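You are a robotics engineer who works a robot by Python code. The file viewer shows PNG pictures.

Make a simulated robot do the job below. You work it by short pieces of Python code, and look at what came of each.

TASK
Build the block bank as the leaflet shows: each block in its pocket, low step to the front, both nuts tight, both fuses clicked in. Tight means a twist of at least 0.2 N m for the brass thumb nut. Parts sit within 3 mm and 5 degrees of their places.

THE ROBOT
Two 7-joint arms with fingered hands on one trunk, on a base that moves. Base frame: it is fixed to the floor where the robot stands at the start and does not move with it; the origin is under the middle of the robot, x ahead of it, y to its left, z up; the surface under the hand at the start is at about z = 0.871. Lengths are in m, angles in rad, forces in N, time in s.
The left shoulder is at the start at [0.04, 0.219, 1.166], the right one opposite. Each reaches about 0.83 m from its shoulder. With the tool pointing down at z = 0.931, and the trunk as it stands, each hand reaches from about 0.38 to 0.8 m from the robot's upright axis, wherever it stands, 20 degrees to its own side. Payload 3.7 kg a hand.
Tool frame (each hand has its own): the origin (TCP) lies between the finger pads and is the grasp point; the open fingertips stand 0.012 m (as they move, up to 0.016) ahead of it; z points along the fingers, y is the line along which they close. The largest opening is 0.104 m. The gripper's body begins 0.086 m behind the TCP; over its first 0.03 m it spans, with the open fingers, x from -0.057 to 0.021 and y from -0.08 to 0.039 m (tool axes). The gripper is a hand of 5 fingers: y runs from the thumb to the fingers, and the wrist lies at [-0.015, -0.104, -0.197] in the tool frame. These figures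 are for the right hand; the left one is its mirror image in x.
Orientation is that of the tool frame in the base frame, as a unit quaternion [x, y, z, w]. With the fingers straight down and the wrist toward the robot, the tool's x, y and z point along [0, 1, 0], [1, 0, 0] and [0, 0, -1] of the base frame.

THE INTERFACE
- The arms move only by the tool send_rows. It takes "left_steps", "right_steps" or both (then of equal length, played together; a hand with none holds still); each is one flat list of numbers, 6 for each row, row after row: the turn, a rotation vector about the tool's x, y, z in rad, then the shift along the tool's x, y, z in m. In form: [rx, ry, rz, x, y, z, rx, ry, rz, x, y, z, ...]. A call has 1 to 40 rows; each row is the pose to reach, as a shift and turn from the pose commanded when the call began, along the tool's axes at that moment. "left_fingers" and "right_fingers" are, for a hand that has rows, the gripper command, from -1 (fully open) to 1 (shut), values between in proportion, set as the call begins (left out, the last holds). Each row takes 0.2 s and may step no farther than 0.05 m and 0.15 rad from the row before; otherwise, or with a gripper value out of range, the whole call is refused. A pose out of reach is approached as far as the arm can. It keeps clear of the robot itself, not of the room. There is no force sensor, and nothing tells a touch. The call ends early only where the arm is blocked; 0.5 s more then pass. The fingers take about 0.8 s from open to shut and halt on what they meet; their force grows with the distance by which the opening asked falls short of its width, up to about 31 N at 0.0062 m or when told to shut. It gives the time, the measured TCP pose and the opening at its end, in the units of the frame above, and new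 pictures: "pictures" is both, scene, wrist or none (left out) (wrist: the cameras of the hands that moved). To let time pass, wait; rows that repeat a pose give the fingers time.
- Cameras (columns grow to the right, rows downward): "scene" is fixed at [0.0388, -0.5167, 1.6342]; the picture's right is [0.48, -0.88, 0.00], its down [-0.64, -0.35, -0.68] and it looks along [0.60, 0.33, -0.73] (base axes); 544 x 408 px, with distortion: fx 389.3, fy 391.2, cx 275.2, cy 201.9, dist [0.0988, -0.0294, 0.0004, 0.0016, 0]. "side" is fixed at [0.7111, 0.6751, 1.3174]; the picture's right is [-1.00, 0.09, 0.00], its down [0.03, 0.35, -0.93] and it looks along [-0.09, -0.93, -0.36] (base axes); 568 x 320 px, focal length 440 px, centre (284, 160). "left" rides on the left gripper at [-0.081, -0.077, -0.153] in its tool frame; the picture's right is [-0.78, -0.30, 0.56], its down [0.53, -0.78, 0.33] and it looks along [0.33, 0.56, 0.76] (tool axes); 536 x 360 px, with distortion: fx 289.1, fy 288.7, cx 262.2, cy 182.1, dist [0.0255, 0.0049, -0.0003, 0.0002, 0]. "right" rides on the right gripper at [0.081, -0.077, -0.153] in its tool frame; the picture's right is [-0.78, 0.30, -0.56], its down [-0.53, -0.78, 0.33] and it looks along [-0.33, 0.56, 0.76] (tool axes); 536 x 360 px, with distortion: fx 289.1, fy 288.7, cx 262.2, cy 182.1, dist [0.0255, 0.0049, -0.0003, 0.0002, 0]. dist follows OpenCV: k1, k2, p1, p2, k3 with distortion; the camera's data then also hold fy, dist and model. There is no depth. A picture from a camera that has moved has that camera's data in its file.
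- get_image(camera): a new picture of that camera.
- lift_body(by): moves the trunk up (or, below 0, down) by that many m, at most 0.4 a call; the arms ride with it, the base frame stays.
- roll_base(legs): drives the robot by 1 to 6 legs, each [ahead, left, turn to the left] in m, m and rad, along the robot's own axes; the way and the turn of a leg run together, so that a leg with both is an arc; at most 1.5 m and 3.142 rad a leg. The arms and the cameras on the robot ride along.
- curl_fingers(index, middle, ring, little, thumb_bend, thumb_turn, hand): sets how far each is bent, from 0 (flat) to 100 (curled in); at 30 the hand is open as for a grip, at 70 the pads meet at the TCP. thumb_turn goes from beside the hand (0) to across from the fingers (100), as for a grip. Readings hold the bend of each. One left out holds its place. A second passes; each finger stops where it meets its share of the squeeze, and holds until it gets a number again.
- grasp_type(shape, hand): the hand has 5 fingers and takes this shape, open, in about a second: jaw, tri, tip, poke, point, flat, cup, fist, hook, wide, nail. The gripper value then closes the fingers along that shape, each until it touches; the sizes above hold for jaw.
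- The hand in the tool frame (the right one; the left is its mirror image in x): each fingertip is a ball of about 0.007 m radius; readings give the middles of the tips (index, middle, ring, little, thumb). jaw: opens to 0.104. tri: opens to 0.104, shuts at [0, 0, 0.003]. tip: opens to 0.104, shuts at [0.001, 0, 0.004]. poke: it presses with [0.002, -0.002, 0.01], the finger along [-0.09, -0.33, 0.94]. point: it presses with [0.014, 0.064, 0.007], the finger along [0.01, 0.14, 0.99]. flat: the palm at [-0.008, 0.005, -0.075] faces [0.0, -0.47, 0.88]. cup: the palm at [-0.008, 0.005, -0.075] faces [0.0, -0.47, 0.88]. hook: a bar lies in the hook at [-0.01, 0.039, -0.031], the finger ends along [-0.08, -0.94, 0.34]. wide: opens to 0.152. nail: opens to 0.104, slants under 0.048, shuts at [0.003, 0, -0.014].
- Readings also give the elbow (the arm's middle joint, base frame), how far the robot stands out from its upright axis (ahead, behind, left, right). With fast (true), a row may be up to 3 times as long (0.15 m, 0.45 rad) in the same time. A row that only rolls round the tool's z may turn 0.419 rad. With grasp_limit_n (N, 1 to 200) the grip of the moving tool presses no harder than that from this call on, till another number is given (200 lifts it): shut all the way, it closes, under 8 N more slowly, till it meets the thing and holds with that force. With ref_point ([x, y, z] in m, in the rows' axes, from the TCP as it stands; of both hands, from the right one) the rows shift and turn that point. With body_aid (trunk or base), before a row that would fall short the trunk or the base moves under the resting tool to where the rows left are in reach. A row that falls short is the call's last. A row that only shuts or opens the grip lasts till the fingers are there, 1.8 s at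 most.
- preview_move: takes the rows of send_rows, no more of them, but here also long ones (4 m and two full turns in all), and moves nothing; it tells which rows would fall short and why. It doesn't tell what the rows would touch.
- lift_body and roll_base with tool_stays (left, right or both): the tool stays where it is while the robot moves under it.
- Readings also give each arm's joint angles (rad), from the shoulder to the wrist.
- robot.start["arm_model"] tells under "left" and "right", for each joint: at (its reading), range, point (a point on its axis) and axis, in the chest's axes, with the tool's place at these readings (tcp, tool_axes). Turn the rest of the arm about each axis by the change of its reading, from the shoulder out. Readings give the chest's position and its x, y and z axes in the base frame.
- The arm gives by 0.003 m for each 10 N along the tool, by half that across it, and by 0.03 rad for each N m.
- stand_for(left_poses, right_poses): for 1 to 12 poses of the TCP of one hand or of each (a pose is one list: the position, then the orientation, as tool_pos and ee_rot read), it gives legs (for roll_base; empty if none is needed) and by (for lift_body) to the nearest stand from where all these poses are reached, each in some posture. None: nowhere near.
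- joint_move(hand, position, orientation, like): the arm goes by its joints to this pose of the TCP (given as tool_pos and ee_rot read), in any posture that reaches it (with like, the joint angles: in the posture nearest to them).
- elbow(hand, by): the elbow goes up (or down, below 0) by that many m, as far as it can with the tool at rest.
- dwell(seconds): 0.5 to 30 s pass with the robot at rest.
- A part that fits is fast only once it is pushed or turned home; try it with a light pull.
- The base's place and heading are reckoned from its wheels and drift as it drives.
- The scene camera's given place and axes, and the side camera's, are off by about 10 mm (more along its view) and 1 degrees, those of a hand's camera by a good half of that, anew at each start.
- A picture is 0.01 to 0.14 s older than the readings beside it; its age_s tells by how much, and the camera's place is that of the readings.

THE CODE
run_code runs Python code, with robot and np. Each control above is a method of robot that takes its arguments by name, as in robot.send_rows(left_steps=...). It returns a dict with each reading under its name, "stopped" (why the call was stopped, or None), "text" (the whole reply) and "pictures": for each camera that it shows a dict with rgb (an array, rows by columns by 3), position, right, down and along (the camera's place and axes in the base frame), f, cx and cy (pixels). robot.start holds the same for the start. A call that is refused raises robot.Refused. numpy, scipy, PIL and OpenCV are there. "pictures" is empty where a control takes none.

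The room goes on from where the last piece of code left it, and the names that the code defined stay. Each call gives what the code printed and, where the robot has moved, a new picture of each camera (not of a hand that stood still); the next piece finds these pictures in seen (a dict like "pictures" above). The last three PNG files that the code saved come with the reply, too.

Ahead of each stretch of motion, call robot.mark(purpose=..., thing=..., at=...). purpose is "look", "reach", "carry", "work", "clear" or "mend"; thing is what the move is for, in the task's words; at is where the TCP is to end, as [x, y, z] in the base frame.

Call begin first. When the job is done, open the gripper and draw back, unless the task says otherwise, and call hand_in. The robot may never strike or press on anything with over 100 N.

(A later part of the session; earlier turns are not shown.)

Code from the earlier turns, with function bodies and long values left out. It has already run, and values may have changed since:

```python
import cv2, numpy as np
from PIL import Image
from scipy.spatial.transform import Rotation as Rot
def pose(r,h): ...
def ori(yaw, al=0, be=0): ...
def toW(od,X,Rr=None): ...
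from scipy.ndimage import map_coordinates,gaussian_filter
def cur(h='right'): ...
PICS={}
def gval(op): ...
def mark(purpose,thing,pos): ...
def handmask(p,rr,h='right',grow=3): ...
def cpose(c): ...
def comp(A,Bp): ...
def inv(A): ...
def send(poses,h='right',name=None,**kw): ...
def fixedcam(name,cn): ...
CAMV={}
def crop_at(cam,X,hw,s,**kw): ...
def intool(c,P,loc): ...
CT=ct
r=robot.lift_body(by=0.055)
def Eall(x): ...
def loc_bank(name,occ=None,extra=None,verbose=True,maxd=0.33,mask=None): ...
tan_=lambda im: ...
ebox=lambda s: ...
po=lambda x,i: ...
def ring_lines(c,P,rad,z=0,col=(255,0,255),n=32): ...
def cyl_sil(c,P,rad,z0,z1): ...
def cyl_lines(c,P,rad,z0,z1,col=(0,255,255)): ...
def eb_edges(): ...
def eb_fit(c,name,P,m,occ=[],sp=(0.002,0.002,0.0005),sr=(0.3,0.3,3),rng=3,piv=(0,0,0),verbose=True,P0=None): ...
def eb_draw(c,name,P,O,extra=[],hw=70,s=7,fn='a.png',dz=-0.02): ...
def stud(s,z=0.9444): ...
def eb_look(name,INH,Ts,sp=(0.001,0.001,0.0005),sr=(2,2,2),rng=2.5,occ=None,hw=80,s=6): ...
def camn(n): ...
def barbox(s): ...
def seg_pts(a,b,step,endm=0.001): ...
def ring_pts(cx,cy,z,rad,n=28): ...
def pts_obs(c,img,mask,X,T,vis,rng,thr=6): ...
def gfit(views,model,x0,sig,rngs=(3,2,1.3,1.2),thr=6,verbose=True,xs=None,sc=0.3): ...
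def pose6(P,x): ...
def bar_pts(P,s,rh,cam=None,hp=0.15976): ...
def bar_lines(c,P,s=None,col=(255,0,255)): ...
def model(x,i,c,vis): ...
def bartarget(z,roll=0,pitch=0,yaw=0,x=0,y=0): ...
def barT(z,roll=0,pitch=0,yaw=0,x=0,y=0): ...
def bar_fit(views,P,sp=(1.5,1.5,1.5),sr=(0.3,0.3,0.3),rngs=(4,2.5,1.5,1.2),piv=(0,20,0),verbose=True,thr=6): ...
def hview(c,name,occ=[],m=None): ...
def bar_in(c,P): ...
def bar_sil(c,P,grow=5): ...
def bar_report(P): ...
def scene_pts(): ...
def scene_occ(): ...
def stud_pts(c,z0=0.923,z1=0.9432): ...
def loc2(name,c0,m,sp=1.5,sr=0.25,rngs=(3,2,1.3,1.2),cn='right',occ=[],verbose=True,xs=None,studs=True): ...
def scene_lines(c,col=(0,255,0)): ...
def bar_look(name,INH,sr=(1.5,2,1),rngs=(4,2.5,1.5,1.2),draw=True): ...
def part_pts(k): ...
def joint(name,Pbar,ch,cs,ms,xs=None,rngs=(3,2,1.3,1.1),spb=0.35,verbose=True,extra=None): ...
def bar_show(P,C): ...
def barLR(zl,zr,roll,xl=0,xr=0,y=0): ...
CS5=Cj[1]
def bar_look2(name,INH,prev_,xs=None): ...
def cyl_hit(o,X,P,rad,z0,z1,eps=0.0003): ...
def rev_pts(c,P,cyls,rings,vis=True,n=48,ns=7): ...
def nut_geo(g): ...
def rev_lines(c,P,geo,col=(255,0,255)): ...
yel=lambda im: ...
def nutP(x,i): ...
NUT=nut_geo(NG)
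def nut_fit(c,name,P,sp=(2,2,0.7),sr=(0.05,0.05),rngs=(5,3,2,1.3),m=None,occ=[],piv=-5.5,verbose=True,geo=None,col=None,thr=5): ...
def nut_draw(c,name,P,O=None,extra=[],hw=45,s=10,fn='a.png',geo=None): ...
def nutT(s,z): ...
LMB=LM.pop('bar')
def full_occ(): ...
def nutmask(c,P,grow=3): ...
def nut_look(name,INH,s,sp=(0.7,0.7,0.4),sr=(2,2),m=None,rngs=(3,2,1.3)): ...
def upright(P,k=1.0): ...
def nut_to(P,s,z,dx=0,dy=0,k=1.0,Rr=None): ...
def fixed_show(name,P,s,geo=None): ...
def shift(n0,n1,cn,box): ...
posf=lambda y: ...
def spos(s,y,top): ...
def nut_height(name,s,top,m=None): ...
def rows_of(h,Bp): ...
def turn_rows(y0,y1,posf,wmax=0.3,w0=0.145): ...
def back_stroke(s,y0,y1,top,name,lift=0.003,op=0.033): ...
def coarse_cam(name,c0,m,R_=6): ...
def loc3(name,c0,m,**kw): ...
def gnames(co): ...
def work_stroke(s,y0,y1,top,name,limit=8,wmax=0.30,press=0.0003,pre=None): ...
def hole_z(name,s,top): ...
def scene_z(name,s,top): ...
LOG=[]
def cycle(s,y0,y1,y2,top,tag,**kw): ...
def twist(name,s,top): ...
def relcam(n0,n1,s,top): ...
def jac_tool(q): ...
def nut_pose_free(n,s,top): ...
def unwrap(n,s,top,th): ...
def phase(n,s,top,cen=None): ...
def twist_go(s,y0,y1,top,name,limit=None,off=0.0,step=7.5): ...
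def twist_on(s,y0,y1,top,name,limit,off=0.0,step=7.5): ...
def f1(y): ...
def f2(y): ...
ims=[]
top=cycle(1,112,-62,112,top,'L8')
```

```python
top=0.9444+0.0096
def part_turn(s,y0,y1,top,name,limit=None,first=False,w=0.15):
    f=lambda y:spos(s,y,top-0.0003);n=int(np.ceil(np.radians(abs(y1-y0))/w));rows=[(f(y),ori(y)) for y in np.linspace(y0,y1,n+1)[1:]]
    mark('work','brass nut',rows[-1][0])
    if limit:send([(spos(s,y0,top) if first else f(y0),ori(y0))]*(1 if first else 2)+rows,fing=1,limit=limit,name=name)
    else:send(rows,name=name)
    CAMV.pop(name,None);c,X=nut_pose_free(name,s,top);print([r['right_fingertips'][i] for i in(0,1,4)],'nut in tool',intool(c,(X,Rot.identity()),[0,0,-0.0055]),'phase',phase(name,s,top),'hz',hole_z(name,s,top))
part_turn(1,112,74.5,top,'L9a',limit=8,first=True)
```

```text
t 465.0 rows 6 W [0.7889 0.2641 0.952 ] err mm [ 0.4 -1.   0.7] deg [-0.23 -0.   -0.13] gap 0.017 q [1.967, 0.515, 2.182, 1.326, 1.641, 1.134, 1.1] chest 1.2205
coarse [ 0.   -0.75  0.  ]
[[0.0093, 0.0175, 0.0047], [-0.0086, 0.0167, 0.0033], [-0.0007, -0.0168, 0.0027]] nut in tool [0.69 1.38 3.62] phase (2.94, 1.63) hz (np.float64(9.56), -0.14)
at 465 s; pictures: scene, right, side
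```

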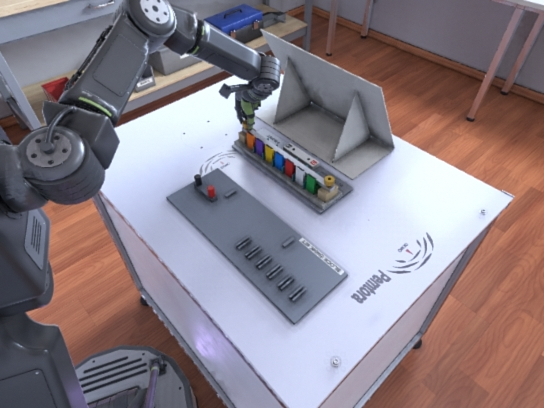

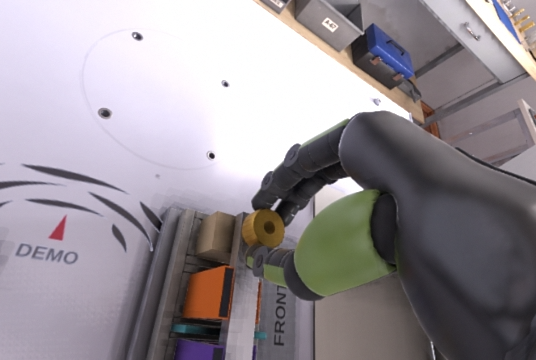

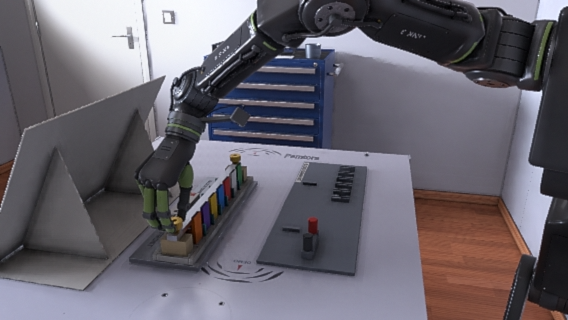

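```python
part_turn(1,74.5,37,top-0.0001,'L9b')
```

```text
t 466.4 rows 5 W [0.7885 0.2636 0.9521] err mm [-0.1 -1.5  1.3] deg [-0.04 -0.11 -0.  ] gap 0.0163 q [2.016, 0.332, 2.201, 1.607, 1.95, 0.744, 1.386] chest 1.2205
coarse [ 0.75 -0.75  0.  ]
[[0.0093, 0.0175, 0.0047], [-0.009, 0.0147, 0.0044], [-0.0004, -0.0164, 0.0027]] nut in tool [1.96 0.8  2.38] phase (12.84, 1.32) hz (np.float64(9.13), -0.23)
at 466 s; pictures: scene, right, side
```

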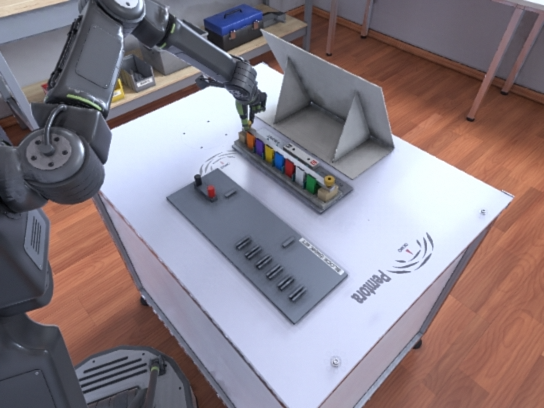

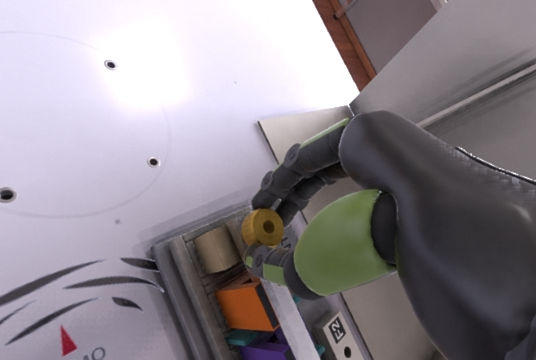

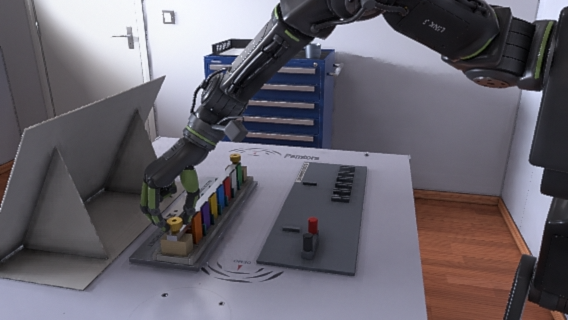

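```python
part_turn(1,37,-0.5,top-0.0002,'L9c')
cs_=dict(CS5,rgb=PICS['L9c']['side']['rgb']);P=(stud(1,0.9538)[0],Rot.identity())
Image.fromarray(np.hstack([crop_at(cs_,stud(1,0.94)[0],20,14,grid=0,gain=0.7),crop_at(cs_,stud(1,0.94)[0],20,14,grid=0,gain=0.7,lines=rev_lines(cs_,P,NUT)+bar_lines(cs_,LMB,col=(255,255,0)))])).save('a.png')
```

```text
t 467.8 rows 5 W [0.7884 0.2641 0.9519] err mm [-0.2 -0.9  1.1] deg [-0.3  -0.21 -0.27] gap 0.0162 q [2.03, 0.201, 2.295, 1.641, 1.765, 0.244, 2.175] chest 1.2187
coarse [-0.75  1.5   2.  ]
[[0.0097, 0.0161, 0.004], [-0.009, 0.0147, 0.0044], [-0.0013, -0.0187, 0.003]] nut in tool [0.39 1.01 4.54] phase (6.21, 1.84) hz (np.float64(9.01), -1.2)
at 468 s; pictures: scene, right, side, a.png
```

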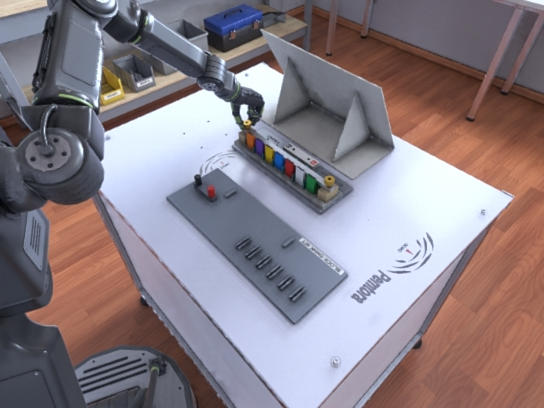

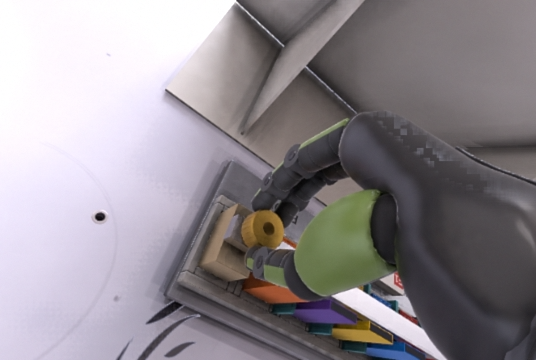

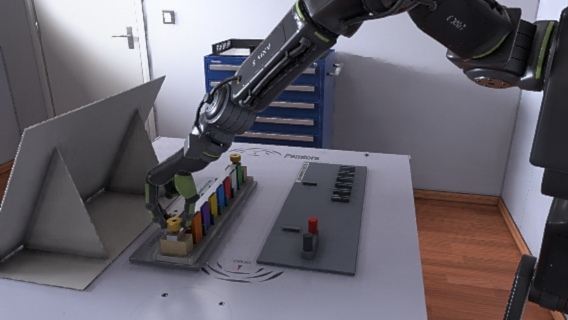

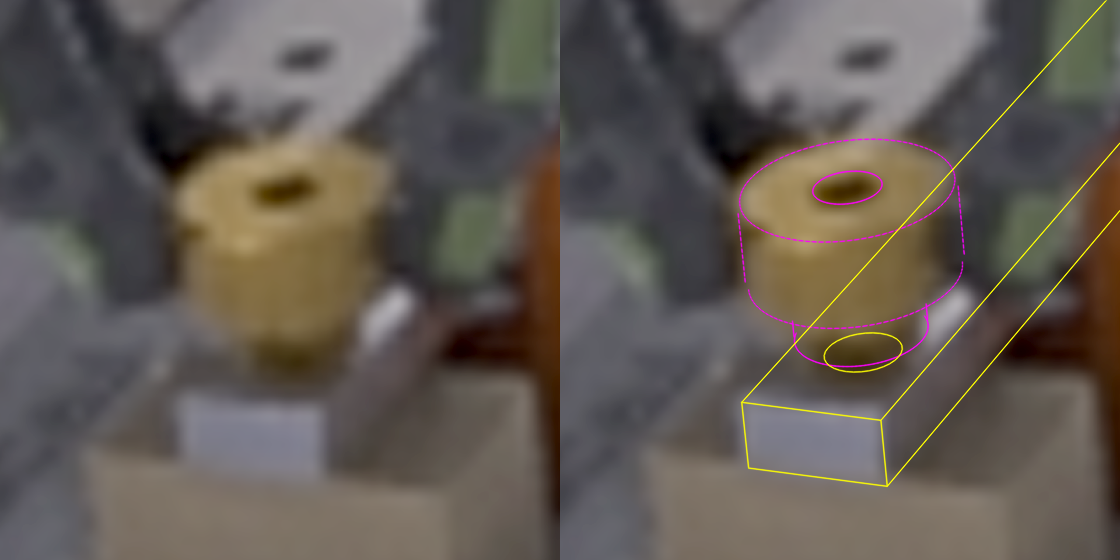

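```python
part_turn(1,-0.5,-38,top-0.0003,'L9d')
```

```text
t 469.6 rows 5 W [0.7863 0.265  0.9517] err mm [-2.2  0.   0.7] deg [-0.13  0.19  0.16] gap 0.0182 q [2.094, 0.314, 2.555, 1.435, 2.616, -0.531, 1.716] chest 1.2198
coarse [ 0.  0. -2.]
[[0.0097, 0.0161, 0.004], [-0.0099, 0.0149, 0.003], [-0.0013, -0.0187, 0.003]] nut in tool [1.5  0.11 1.26] phase (5.46, 2.14) hz (np.float64(8.02), -0.05)
at 470 s; pictures: scene, right, side
```

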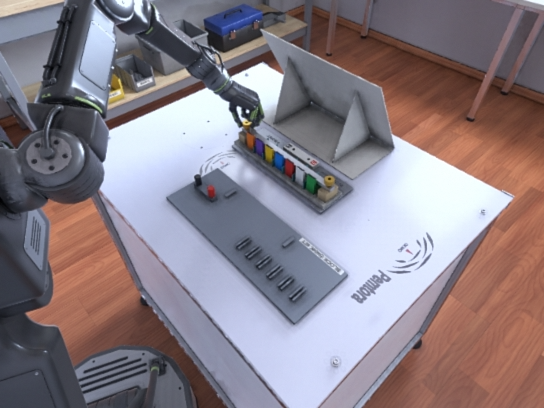

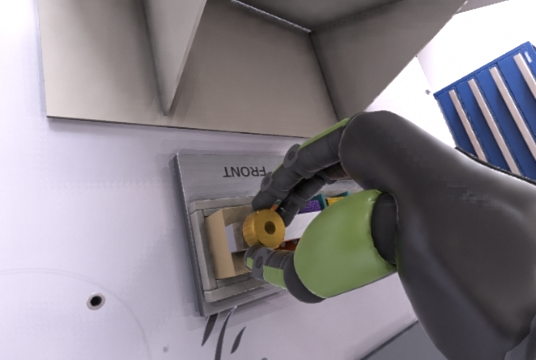

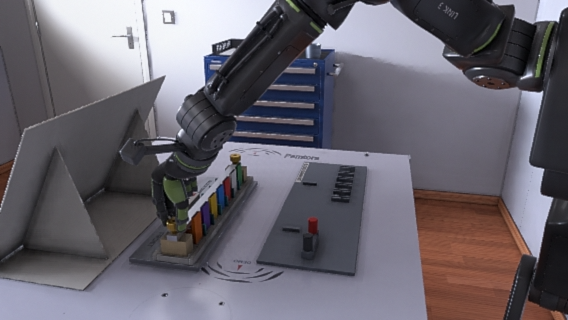

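```python
part_turn(1,-38,-62,top-0.0003,'L9e',limit=22,w=0.11)
```

```text
t 471.7 rows 6 W [0.7886 0.2644 0.9524] err mm [ 0.2 -0.6  1. ] deg [0.17 0.19 0.34] gap 0.0156 q [1.986, 0.326, 2.557, 1.194, 2.848, -0.899, 1.869] chest 1.2195
coarse [0.   2.25 0.  ]
[[0.009, 0.0143, 0.0044], [-0.0099, 0.0154, 0.0024], [-0.0007, -0.0163, 0.0032]] nut in tool [-0.53  0.97  2.85] phase (5.3, 1.65) hz (np.float64(9.3), 0.51)
at 472 s; pictures: scene, right, side
```

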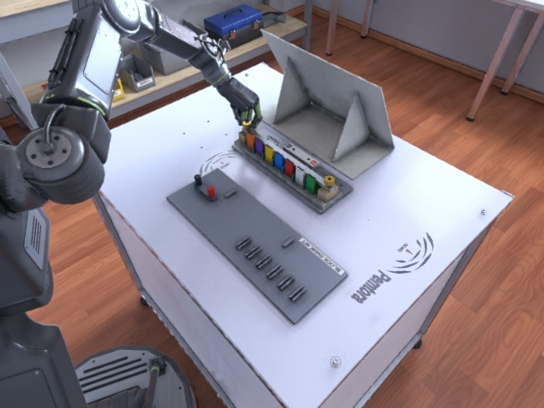

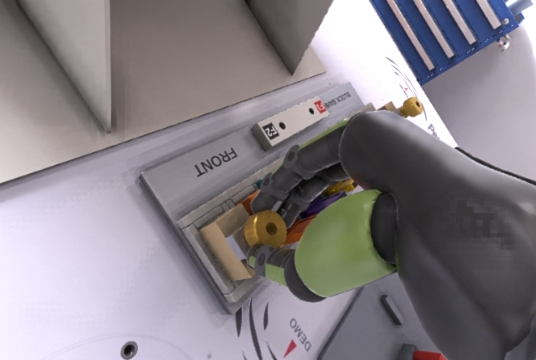

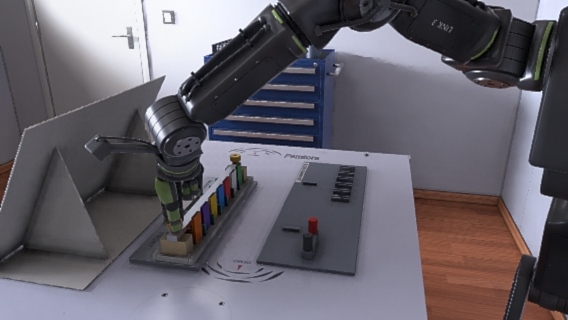

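```python
top=0.9444+0.0092
back_stroke(1,-62,112,top,'L9r',lift=0.0045,op=0.031);t2=nut_height('L9r',1,top);hz=hole_z('L9r',1,t2);LOG.append(('L9',round((t2-0.9444)*1000,2),hz,scene_z('L9r',1,t2)));print(LOG[-1],phase('L9r',1,t2))
```

```text
t 475.9 rows 11 W [0.7877 0.2651 0.9526] err mm [-0.7 -0.2  0.8] deg [-0.15  0.07 -0.09] gap 0.033 q [1.826, 0.693, 2.281, 0.846, 1.328, 1.487, 0.909] chest 1.221
coarse [0. 0. 0.]
gfit n [437] mad [0.21]
loc3 corr [ 0.68  0.17 -0.84  0.04 -0.06  0.14] sd [0.16 0.12 0.32] bar [ 0.62 -0.    0.4  -0.06]
gfit n [101] mad [0.26]
d [-0.12  0.1   0.11 -0.07  0.15] sd [0.1  0.21 0.32 0.28 0.28]
nut top above stud top [-0.11  0.11  9.31] in tool [0.39 0.21 3.15] arm err [ 0.32  0.07 -0.44]
('L9', np.float64(9.31), (np.float64(9.47), -0.22), np.float64(8.28)) (6.1, 1.65)
at 476 s; pictures: scene, right, side, a.png, b.png
```

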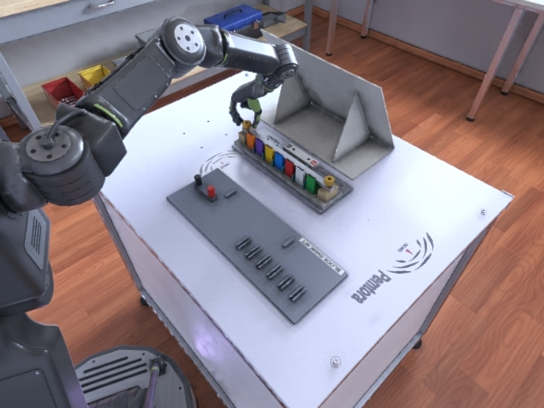

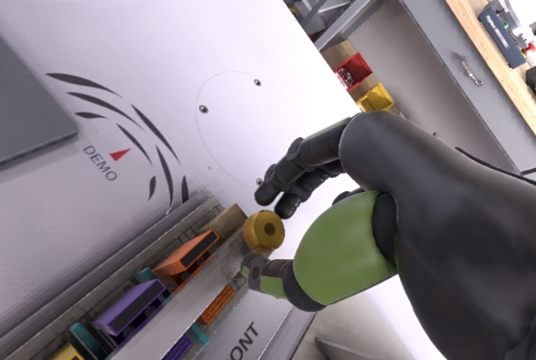

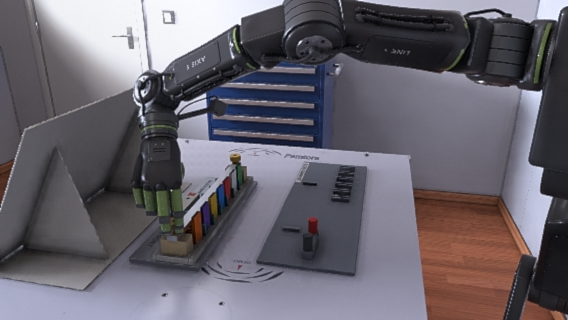

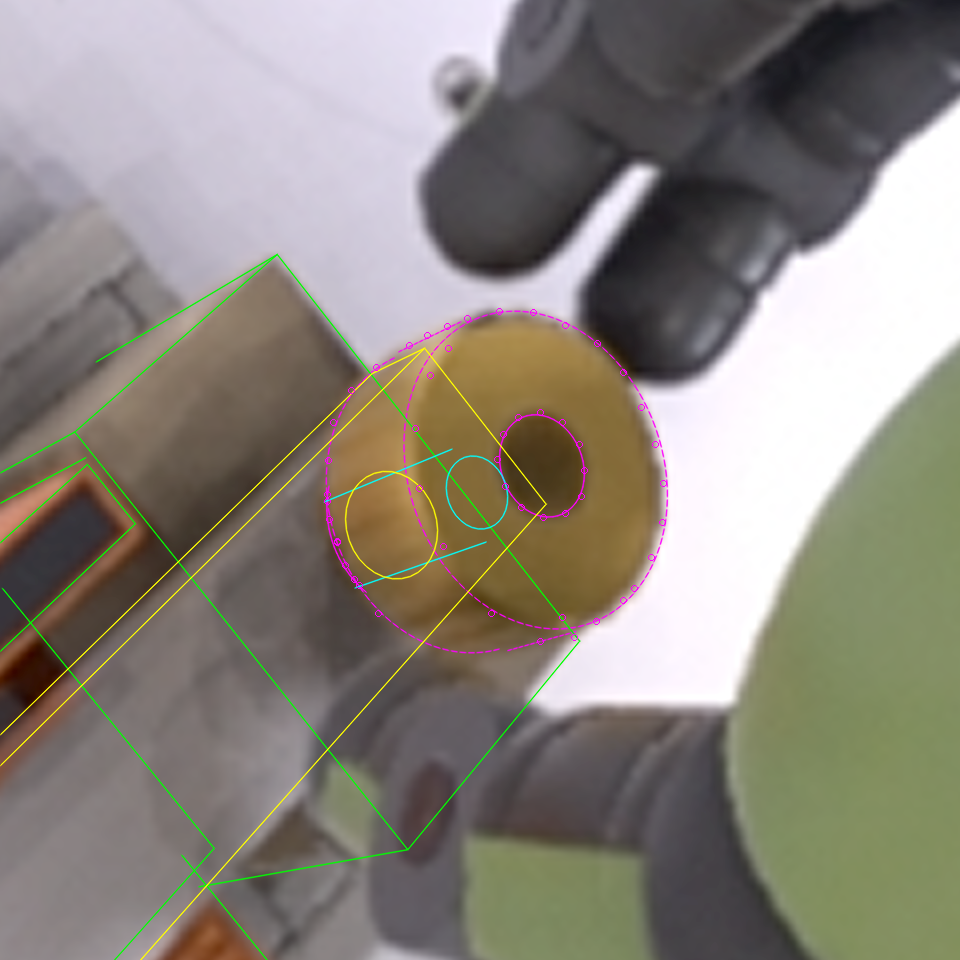

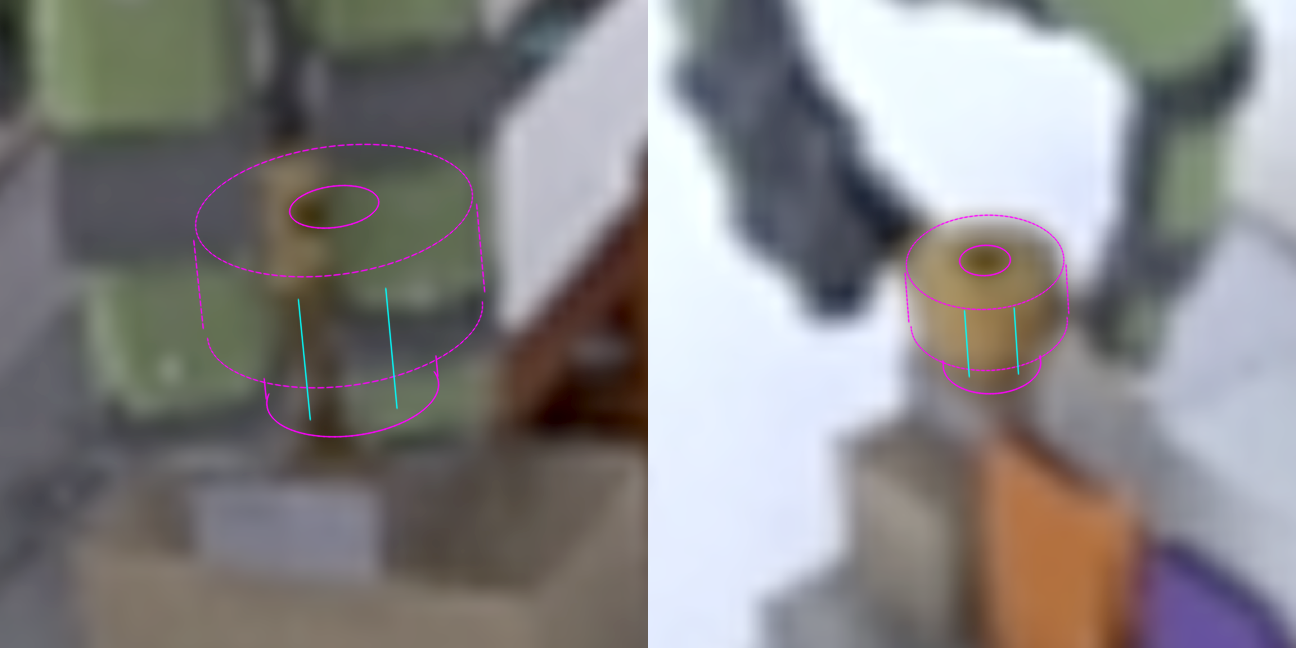

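```python
top=0.9444+0.0093
part_turn(1,112,74.5,top,'L10a',limit=22,first=True,w=0.12)
```

```text
t 478.5 rows 7 W [0.7872 0.266  0.9516] err mm [-1.3  0.9  0.6] deg [0.11 0.35 0.2 ] gap 0.017 q [1.953, 0.515, 2.183, 1.319, 1.653, 1.148, 1.098] chest 1.2203
coarse [-0.75  0.    0.  ]
[[0.0088, 0.0128, 0.0035], [-0.0083, 0.0154, 0.0041], [-0.0029, -0.0173, 0.0015]] nut in tool [-1.43  0.35  3.47] phase (12.07, 1.15) hz (np.float64(9.34), -0.53)
at 479 s; pictures: scene, right, side
```

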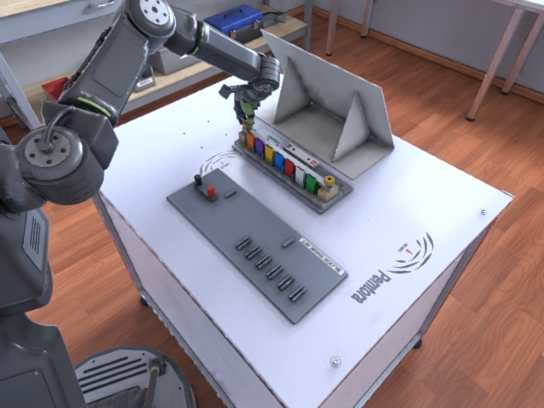

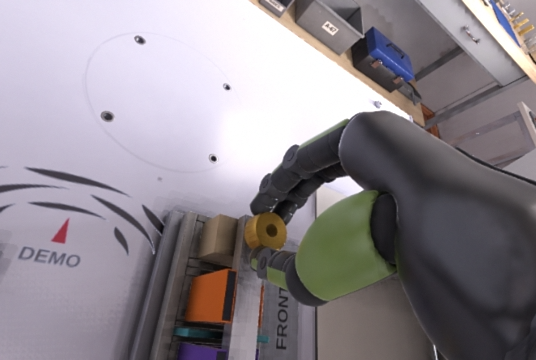

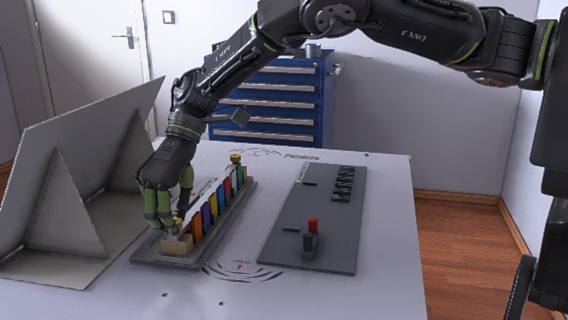

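```python
part_turn(1,74.5,63.5,top,'L10b',w=0.1)
for n in ('L9r','L10a','L10b'):
    c,_=nut_pose_free(n,1,top);d=c['position']-stud(1)[0];a0=np.degrees(np.arctan2(d[1],d[0]));print(n,a0)
th=np.arange(120,290,0.25)
ims=[]
for n in ('L8b','L9a','L9r','L10a','L10b'):
    u=unwrap(n,1,top,th);u=u-gaussian_filter(u,(2,25));ims.append(np.clip(128+u*14,0,255));ims.append(np.full((3,len(th)),255))
im=np.vstack(ims);im=np.repeat(np.repeat(im,2,0),2,1).astype(np.uint8);im[:8,::120]=255;Image.fromarray(im).save('a.png')
```

```text
t 479.4 rows 2 W [0.7873 0.266  0.9516] err mm [-1.3  0.9  0.8] deg [0.13 0.22 0.57] gap 0.0163 q [1.979, 0.464, 2.18, 1.422, 1.74, 1.04, 1.166] chest 1.2203
coarse [ 0.  0. -2.]
[[0.0088, 0.0128, 0.0035], [-0.0088, 0.0149, 0.0035], [-0.0016, -0.0182, 0.0022]] nut in tool [-1.15  0.35  3.32] phase (3.92, 1.43) hz (np.float64(8.9), -0.57)
L9r -112.12257200483432
L10a -150.3495197183271
L10b -161.10485197016186
at 479 s; pictures: scene, right, side, a.png
```

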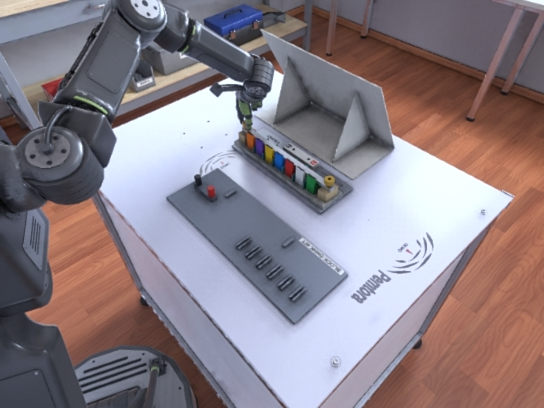

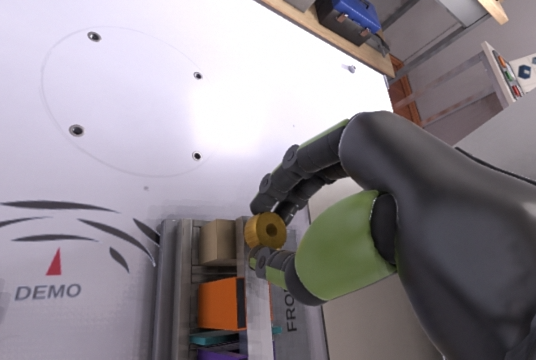

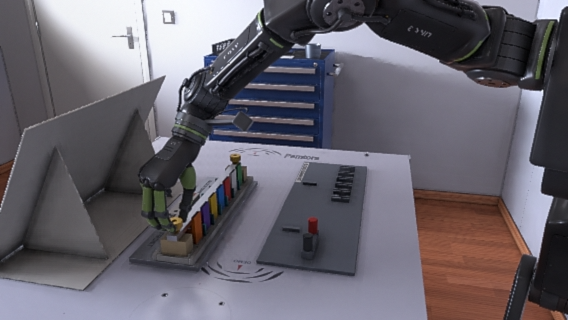

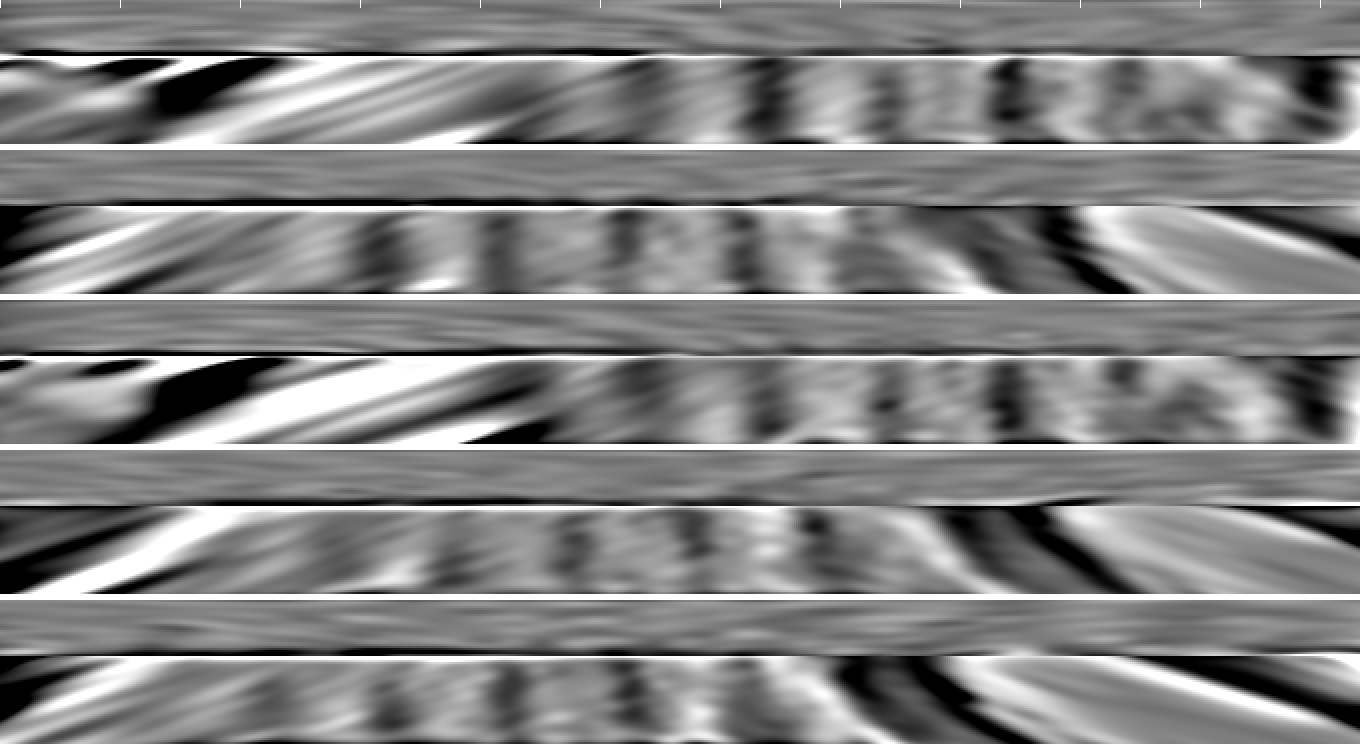

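```python
part_turn(1,63.5,52.5,top-0.0001,'L10c',w=0.1)
```

```text
t 480.3 rows 2 W [0.7883 0.2718 0.9513] err mm [-0.3  6.8  0.7] deg [ 0.11 -0.02 -0.02] gap 0.0137 q [1.995, 0.403, 2.189, 1.508, 1.841, 0.916, 1.255] chest 1.22
coarse [-1.5  3.   0. ]
Traceback (most recent call last):
  File "code277", line 1, in <module>
    part_turn(1,63.5,52.5,top-0.0001,'L10c',w=0.1)
    ~~~~~~~~~^^^^^^^^^^^^^^^^^^^^^^^^^^^^^^^^^^^^^
  File "code269", line 7, in part_turn
    CAMV.pop(name,None);c,X=nut_pose_free(name,s,top);print([r['right_fingertips'][i] for i in(0,1,4)],'nut in tool',intool(c,(X,Rot.identity()),[0,0,-0.0055]),'phase',phase(name,s,top),'hz',hole_z(name,s,top))
                            ~~~~~~~~~~~~~^^^^^^^^^^^^
  File "code245", line 5, in nut_pose_free
    return c,P0[0]+np.r_[np.linalg.solve(J,h[0]-q0),0]/1000
                                           ~^^^
TypeError: 'NoneType' object is not subscriptable
at 480 s; pictures: scene, right, side
```

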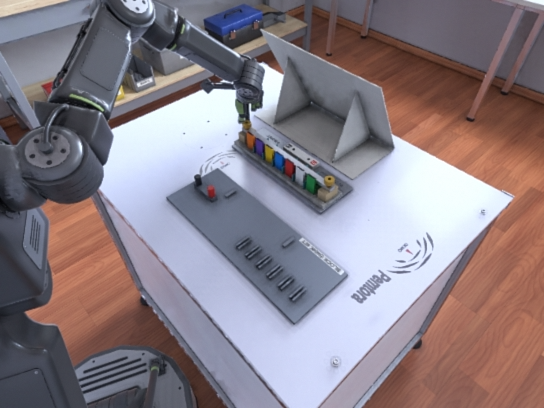

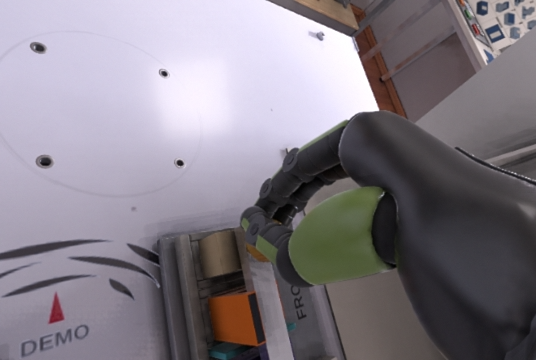

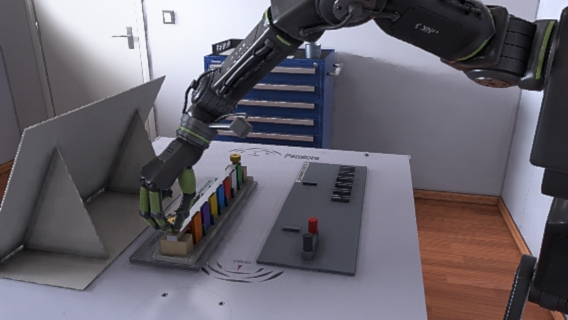

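```python
print(r['right_fingertips'],r['right_bend'])
cs_=dict(CS5,rgb=PICS['L10c']['side']['rgb']);sc_=fixedcam('L10c','scene');P=(stud(1,0.9536)[0],Rot.identity())
Image.fromarray(np.vstack([np.hstack([crop_at(cc,stud(1,0.95)[0],30,10,grid=0,gain=0.7,lines=ln(cc)) for cc in(cs_,sc_)]) for ln in(lambda cc:[],lambda cc:rev_lines(cc,P,NUT))])).save('a.png')
c=camn('L10c');Image.fromarray(crop_at(c,P[0],70,7,grid=0,gain=0.7,lines=rev_lines(c,P,NUT)+scene_lines(c))).save('b.png')
T=comp(cpose(c),inv(CT));print(np.round((T[0]+T[1].apply(np.array(r['right_fingertips']))-P[0])*1000,1))
```

```text
[[0.0079, 0.0073, 0.0009], [-0.0078, 0.0102, 0.0019], [-0.0259, -0.005, -0.065], [-0.0371, -0.004, -0.0709], [0.0144, 0.0039, -0.005]] [71.0, 69.0, 100.0, 100.0, 78.0, 95.0]
[[ -2.3  16.3  -4.9]
 [ 11.9   9.1  -5.7]
 [ 16.2 -13.9  61.2]
 [ 25.6 -20.   67.3]
 [ -9.6  17.6   0.9]]
at 480 s; pictures: a.png, b.png
```

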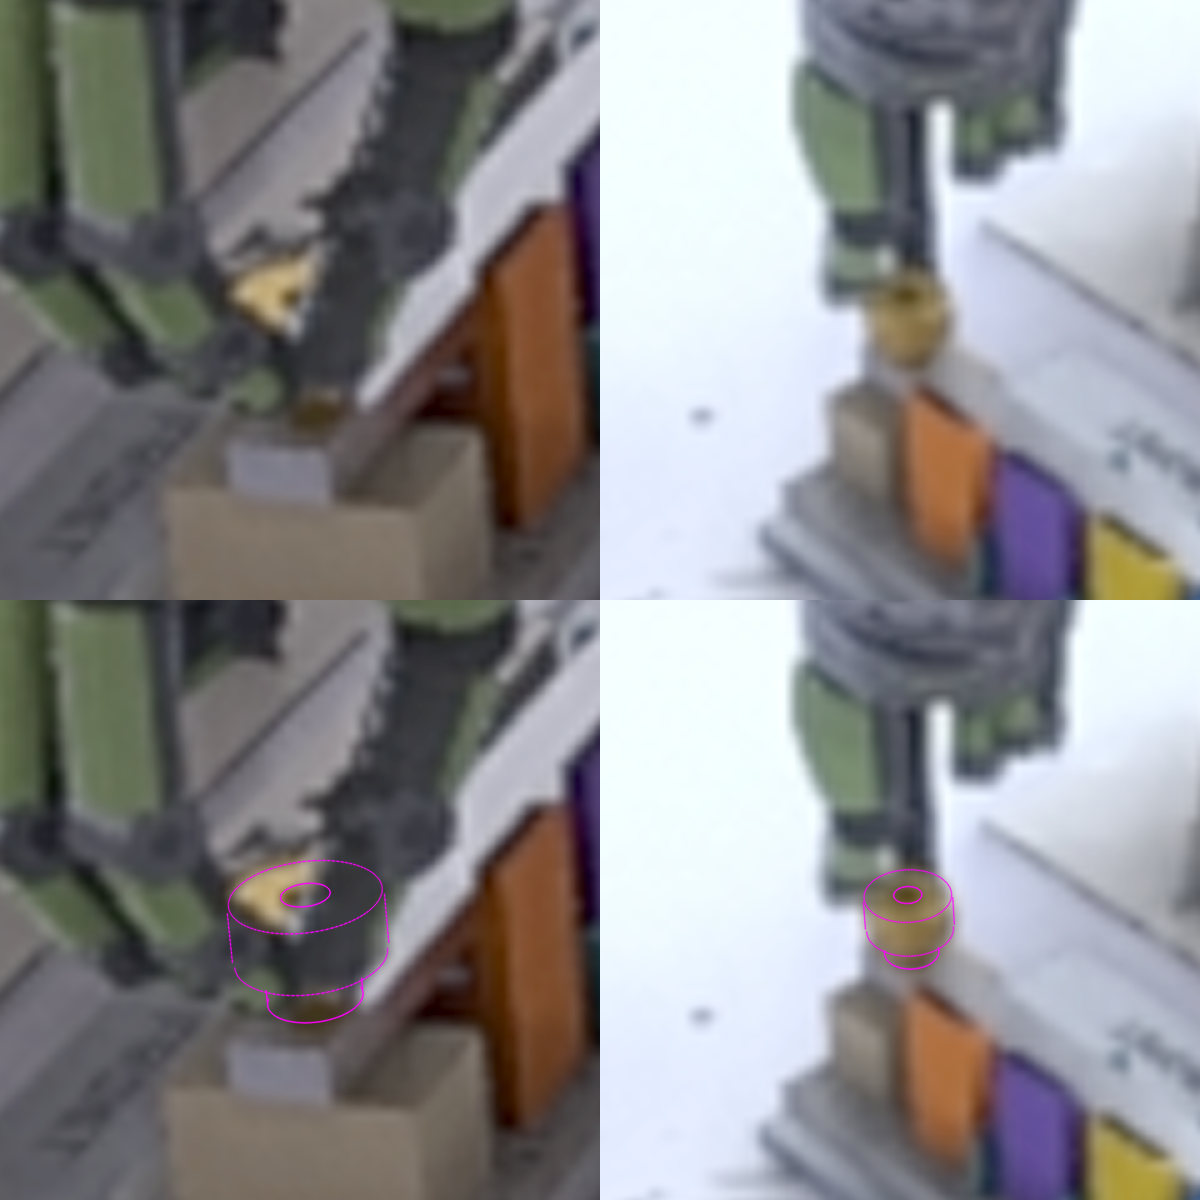

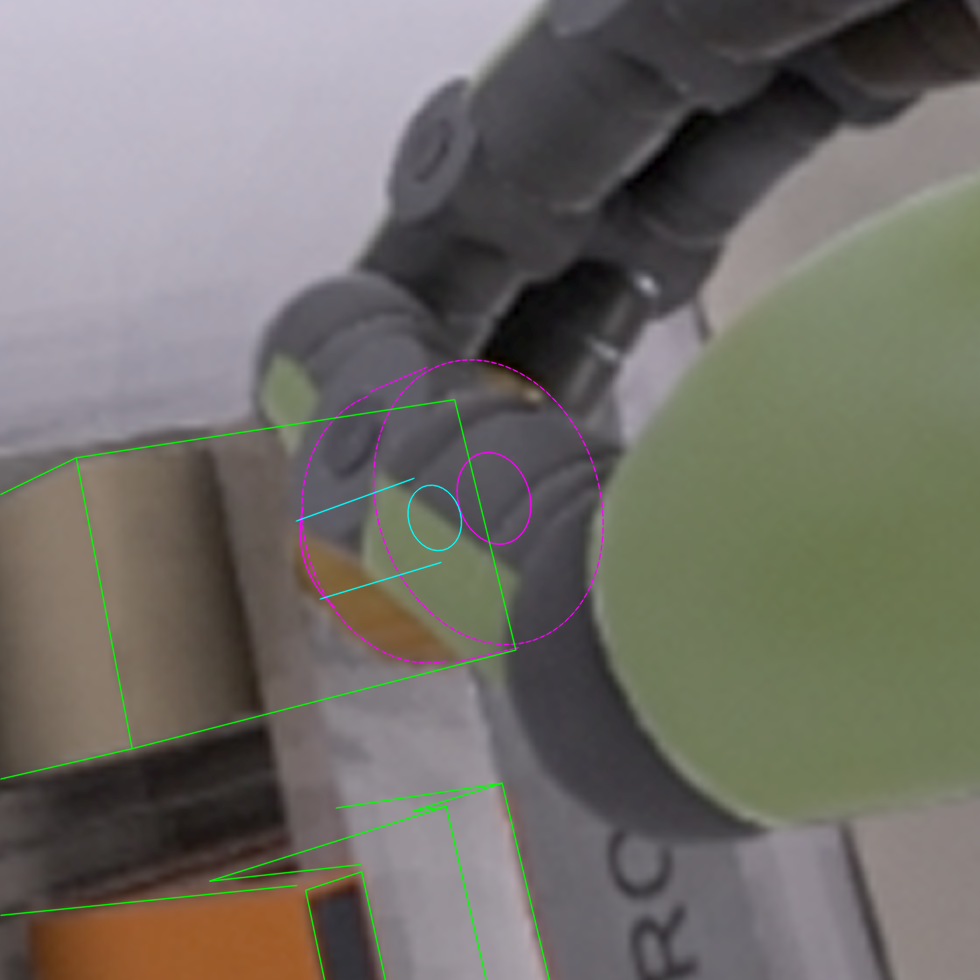

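```python
p0,R0=cur()
mark('clear','brass nut',p0+[0,0.008,0.026])
send([(p0+[0,0.011,0.001],R0),(p0+[0,0.014,0.007],R0),(p0+[0,0.014,0.016],R0)])
print(r['right_fingertips'])
send([(p0+[0,0.012,0.021],R0),(p0+[0,0.010,0.024],R0),(p0+[0,0.008,0.026],R0)],fing=gval(0.036),limit=10,name='L10r')
t2=nut_height('L10r',1,0.9535,m=handmask(PICS['L10r']['right'],PICS['L10r']['r'],grow=1));print(hole_z('L10r',1,t2),scene_z('L10r',1,t2),phase('L10r',1,t2))
```

```text
t 481.5 rows 3 W [0.7877 0.2772 0.9672] err mm [-0.9 -1.9  0.6] deg [-0.13 -0.09 -0.28] gap 0.0 q [2.018, 0.368, 2.168, 1.51, 1.806, 0.911, 1.311] chest 1.221
[[0.0092, 0.0067, 0.0049], [-0.0104, -0.0074, -0.0027], [-0.0259, -0.005, -0.065], [-0.0371, -0.004, -0.0709], [0.0095, 0.0031, -0.0018]]
t 482.6 rows 3 W [0.7897 0.2741 0.9765] err mm [ 1.1  1.1 -0.1] deg [-0.25 -0.07 -0.12] gap 0.0346 q [2.039, 0.367, 2.145, 1.517, 1.784, 0.927, 1.323] chest 1.221
coarse [0. 0. 0.]
gfit n [237] mad [0.22]
loc3 corr [ 0.18 -0.45 -0.42 -0.03 -0.41 -0.19] sd [0.29 0.23 0.53] bar [ 0.44  0.79  0.37 -0.07]
gfit n [62] mad [0.38]
d [ 0.07 -0.15 -0.59  0.07  0.15] sd [0.24 0.11 0.42 0.29 0.29]
nut top above stud top [ 0.08 -0.16  8.51] in tool [-4.02 -6.91 28.75] arm err [ 0.73  0.09 -0.48]
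(np.float64(8.66), 0.11) 8.83 (14.33, 0.99)
at 483 s; pictures: scene, right, side, a.png, b.png
```

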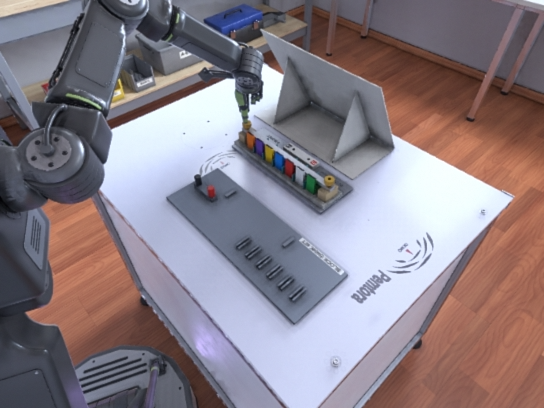

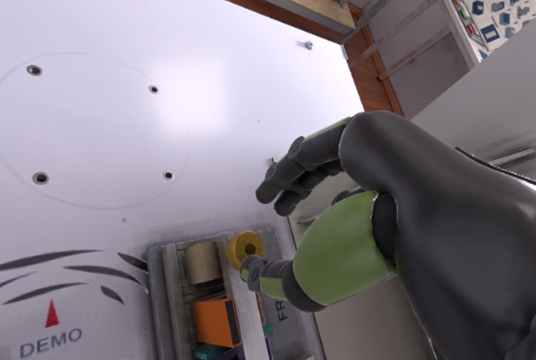

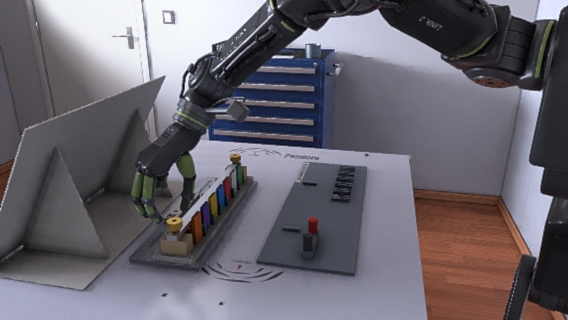

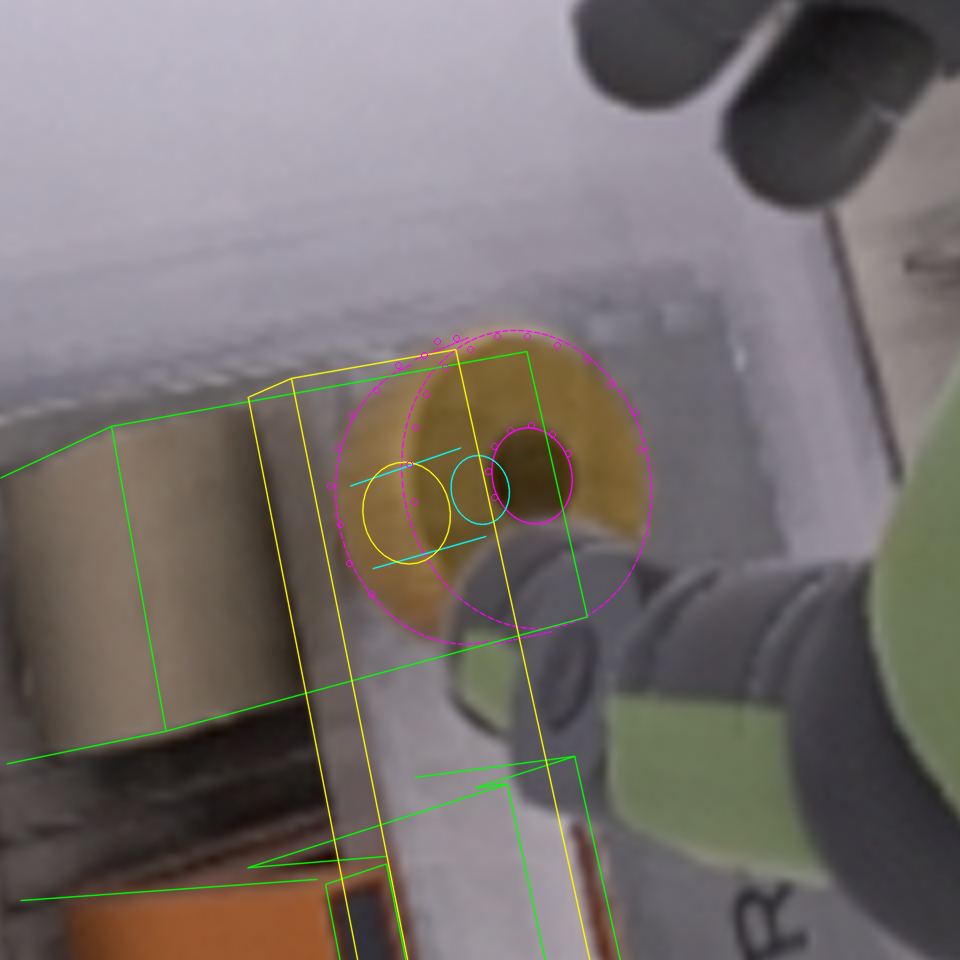

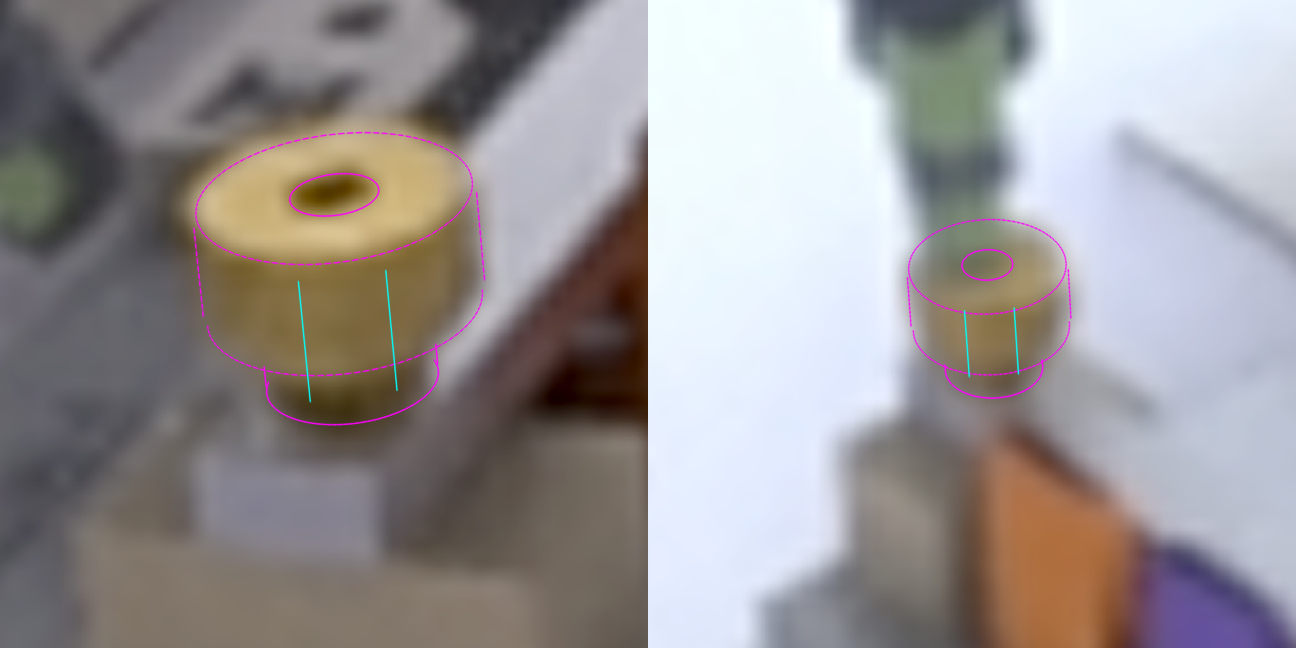

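```python
def yerr(n):
    p,Rr=toW(PICS[n]['od'],*pose(PICS[n]['r'],'right'));return round(float(np.degrees((Rr*PICS[n]['cmd'][1].inv()).as_rotvec())[2]),2)
for L in (['n2g','n2h','n2j','R3w','R4w','R5w','R6w','R7w'],['R8w','R9w','R10w'],['R11w','R12w','R13w','R14w'],['R12r','R14r'],['n1g','n1h']+['L%dw'%i for i in range(2,9)]+['L9a','L9b','L9c'],['L9d'],['L9e','L10a','L10b'],['L10c','L10r']):
    e=[yerr(n) for n in L];print(L,e,round(np.mean(e),2))
print(robot.get_image(camera='right').keys())
ims=[]
for n in ['e2a','e2b','e1a','e1b','orange3','orange4']:
    c=camn(n);ims.append(crop_at(c,np.array([0.570,0.183,0.905]),70,3,grid=0,gain=0.75))
Image.fromarray(np.vstack([np.hstack(ims[:3]),np.hstack(ims[3:])])).save('a.png')
```

```text
['n2g', 'n2h', 'n2j', 'R3w', 'R4w', 'R5w', 'R6w', 'R7w'] [0.21, 0.07, -0.63, -0.51, -0.15, -0.04, -0.51, -0.6] -0.27
['R8w', 'R9w', 'R10w'] [-0.49, -0.27, -0.13] -0.3
['R11w', 'R12w', 'R13w', 'R14w'] [-0.61, 0.39, 0.26, 0.39] 0.11
['R12r', 'R14r'] [0.03, -0.18] -0.08
['n1g', 'n1h', 'L2w', 'L3w', 'L4w', 'L5w', 'L6w', 'L7w', 'L8w', 'L9a', 'L9b', 'L9c'] [-0.45, -0.23, -0.12, -0.12, -0.0, -0.23, 0.23, -0.23, -0.23, -0.13, -0.0, -0.27] -0.15
['L9d'] [0.16] 0.16
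['L9e', 'L10a', 'L10b'] [0.34, 0.2, 0.57] 0.37
['L10c', 'L10r'] [-0.02, -0.12] -0.07
dict_keys(['stopped', 'text', 'taken', 'pictures'])
at 483 s; pictures: a.png
```

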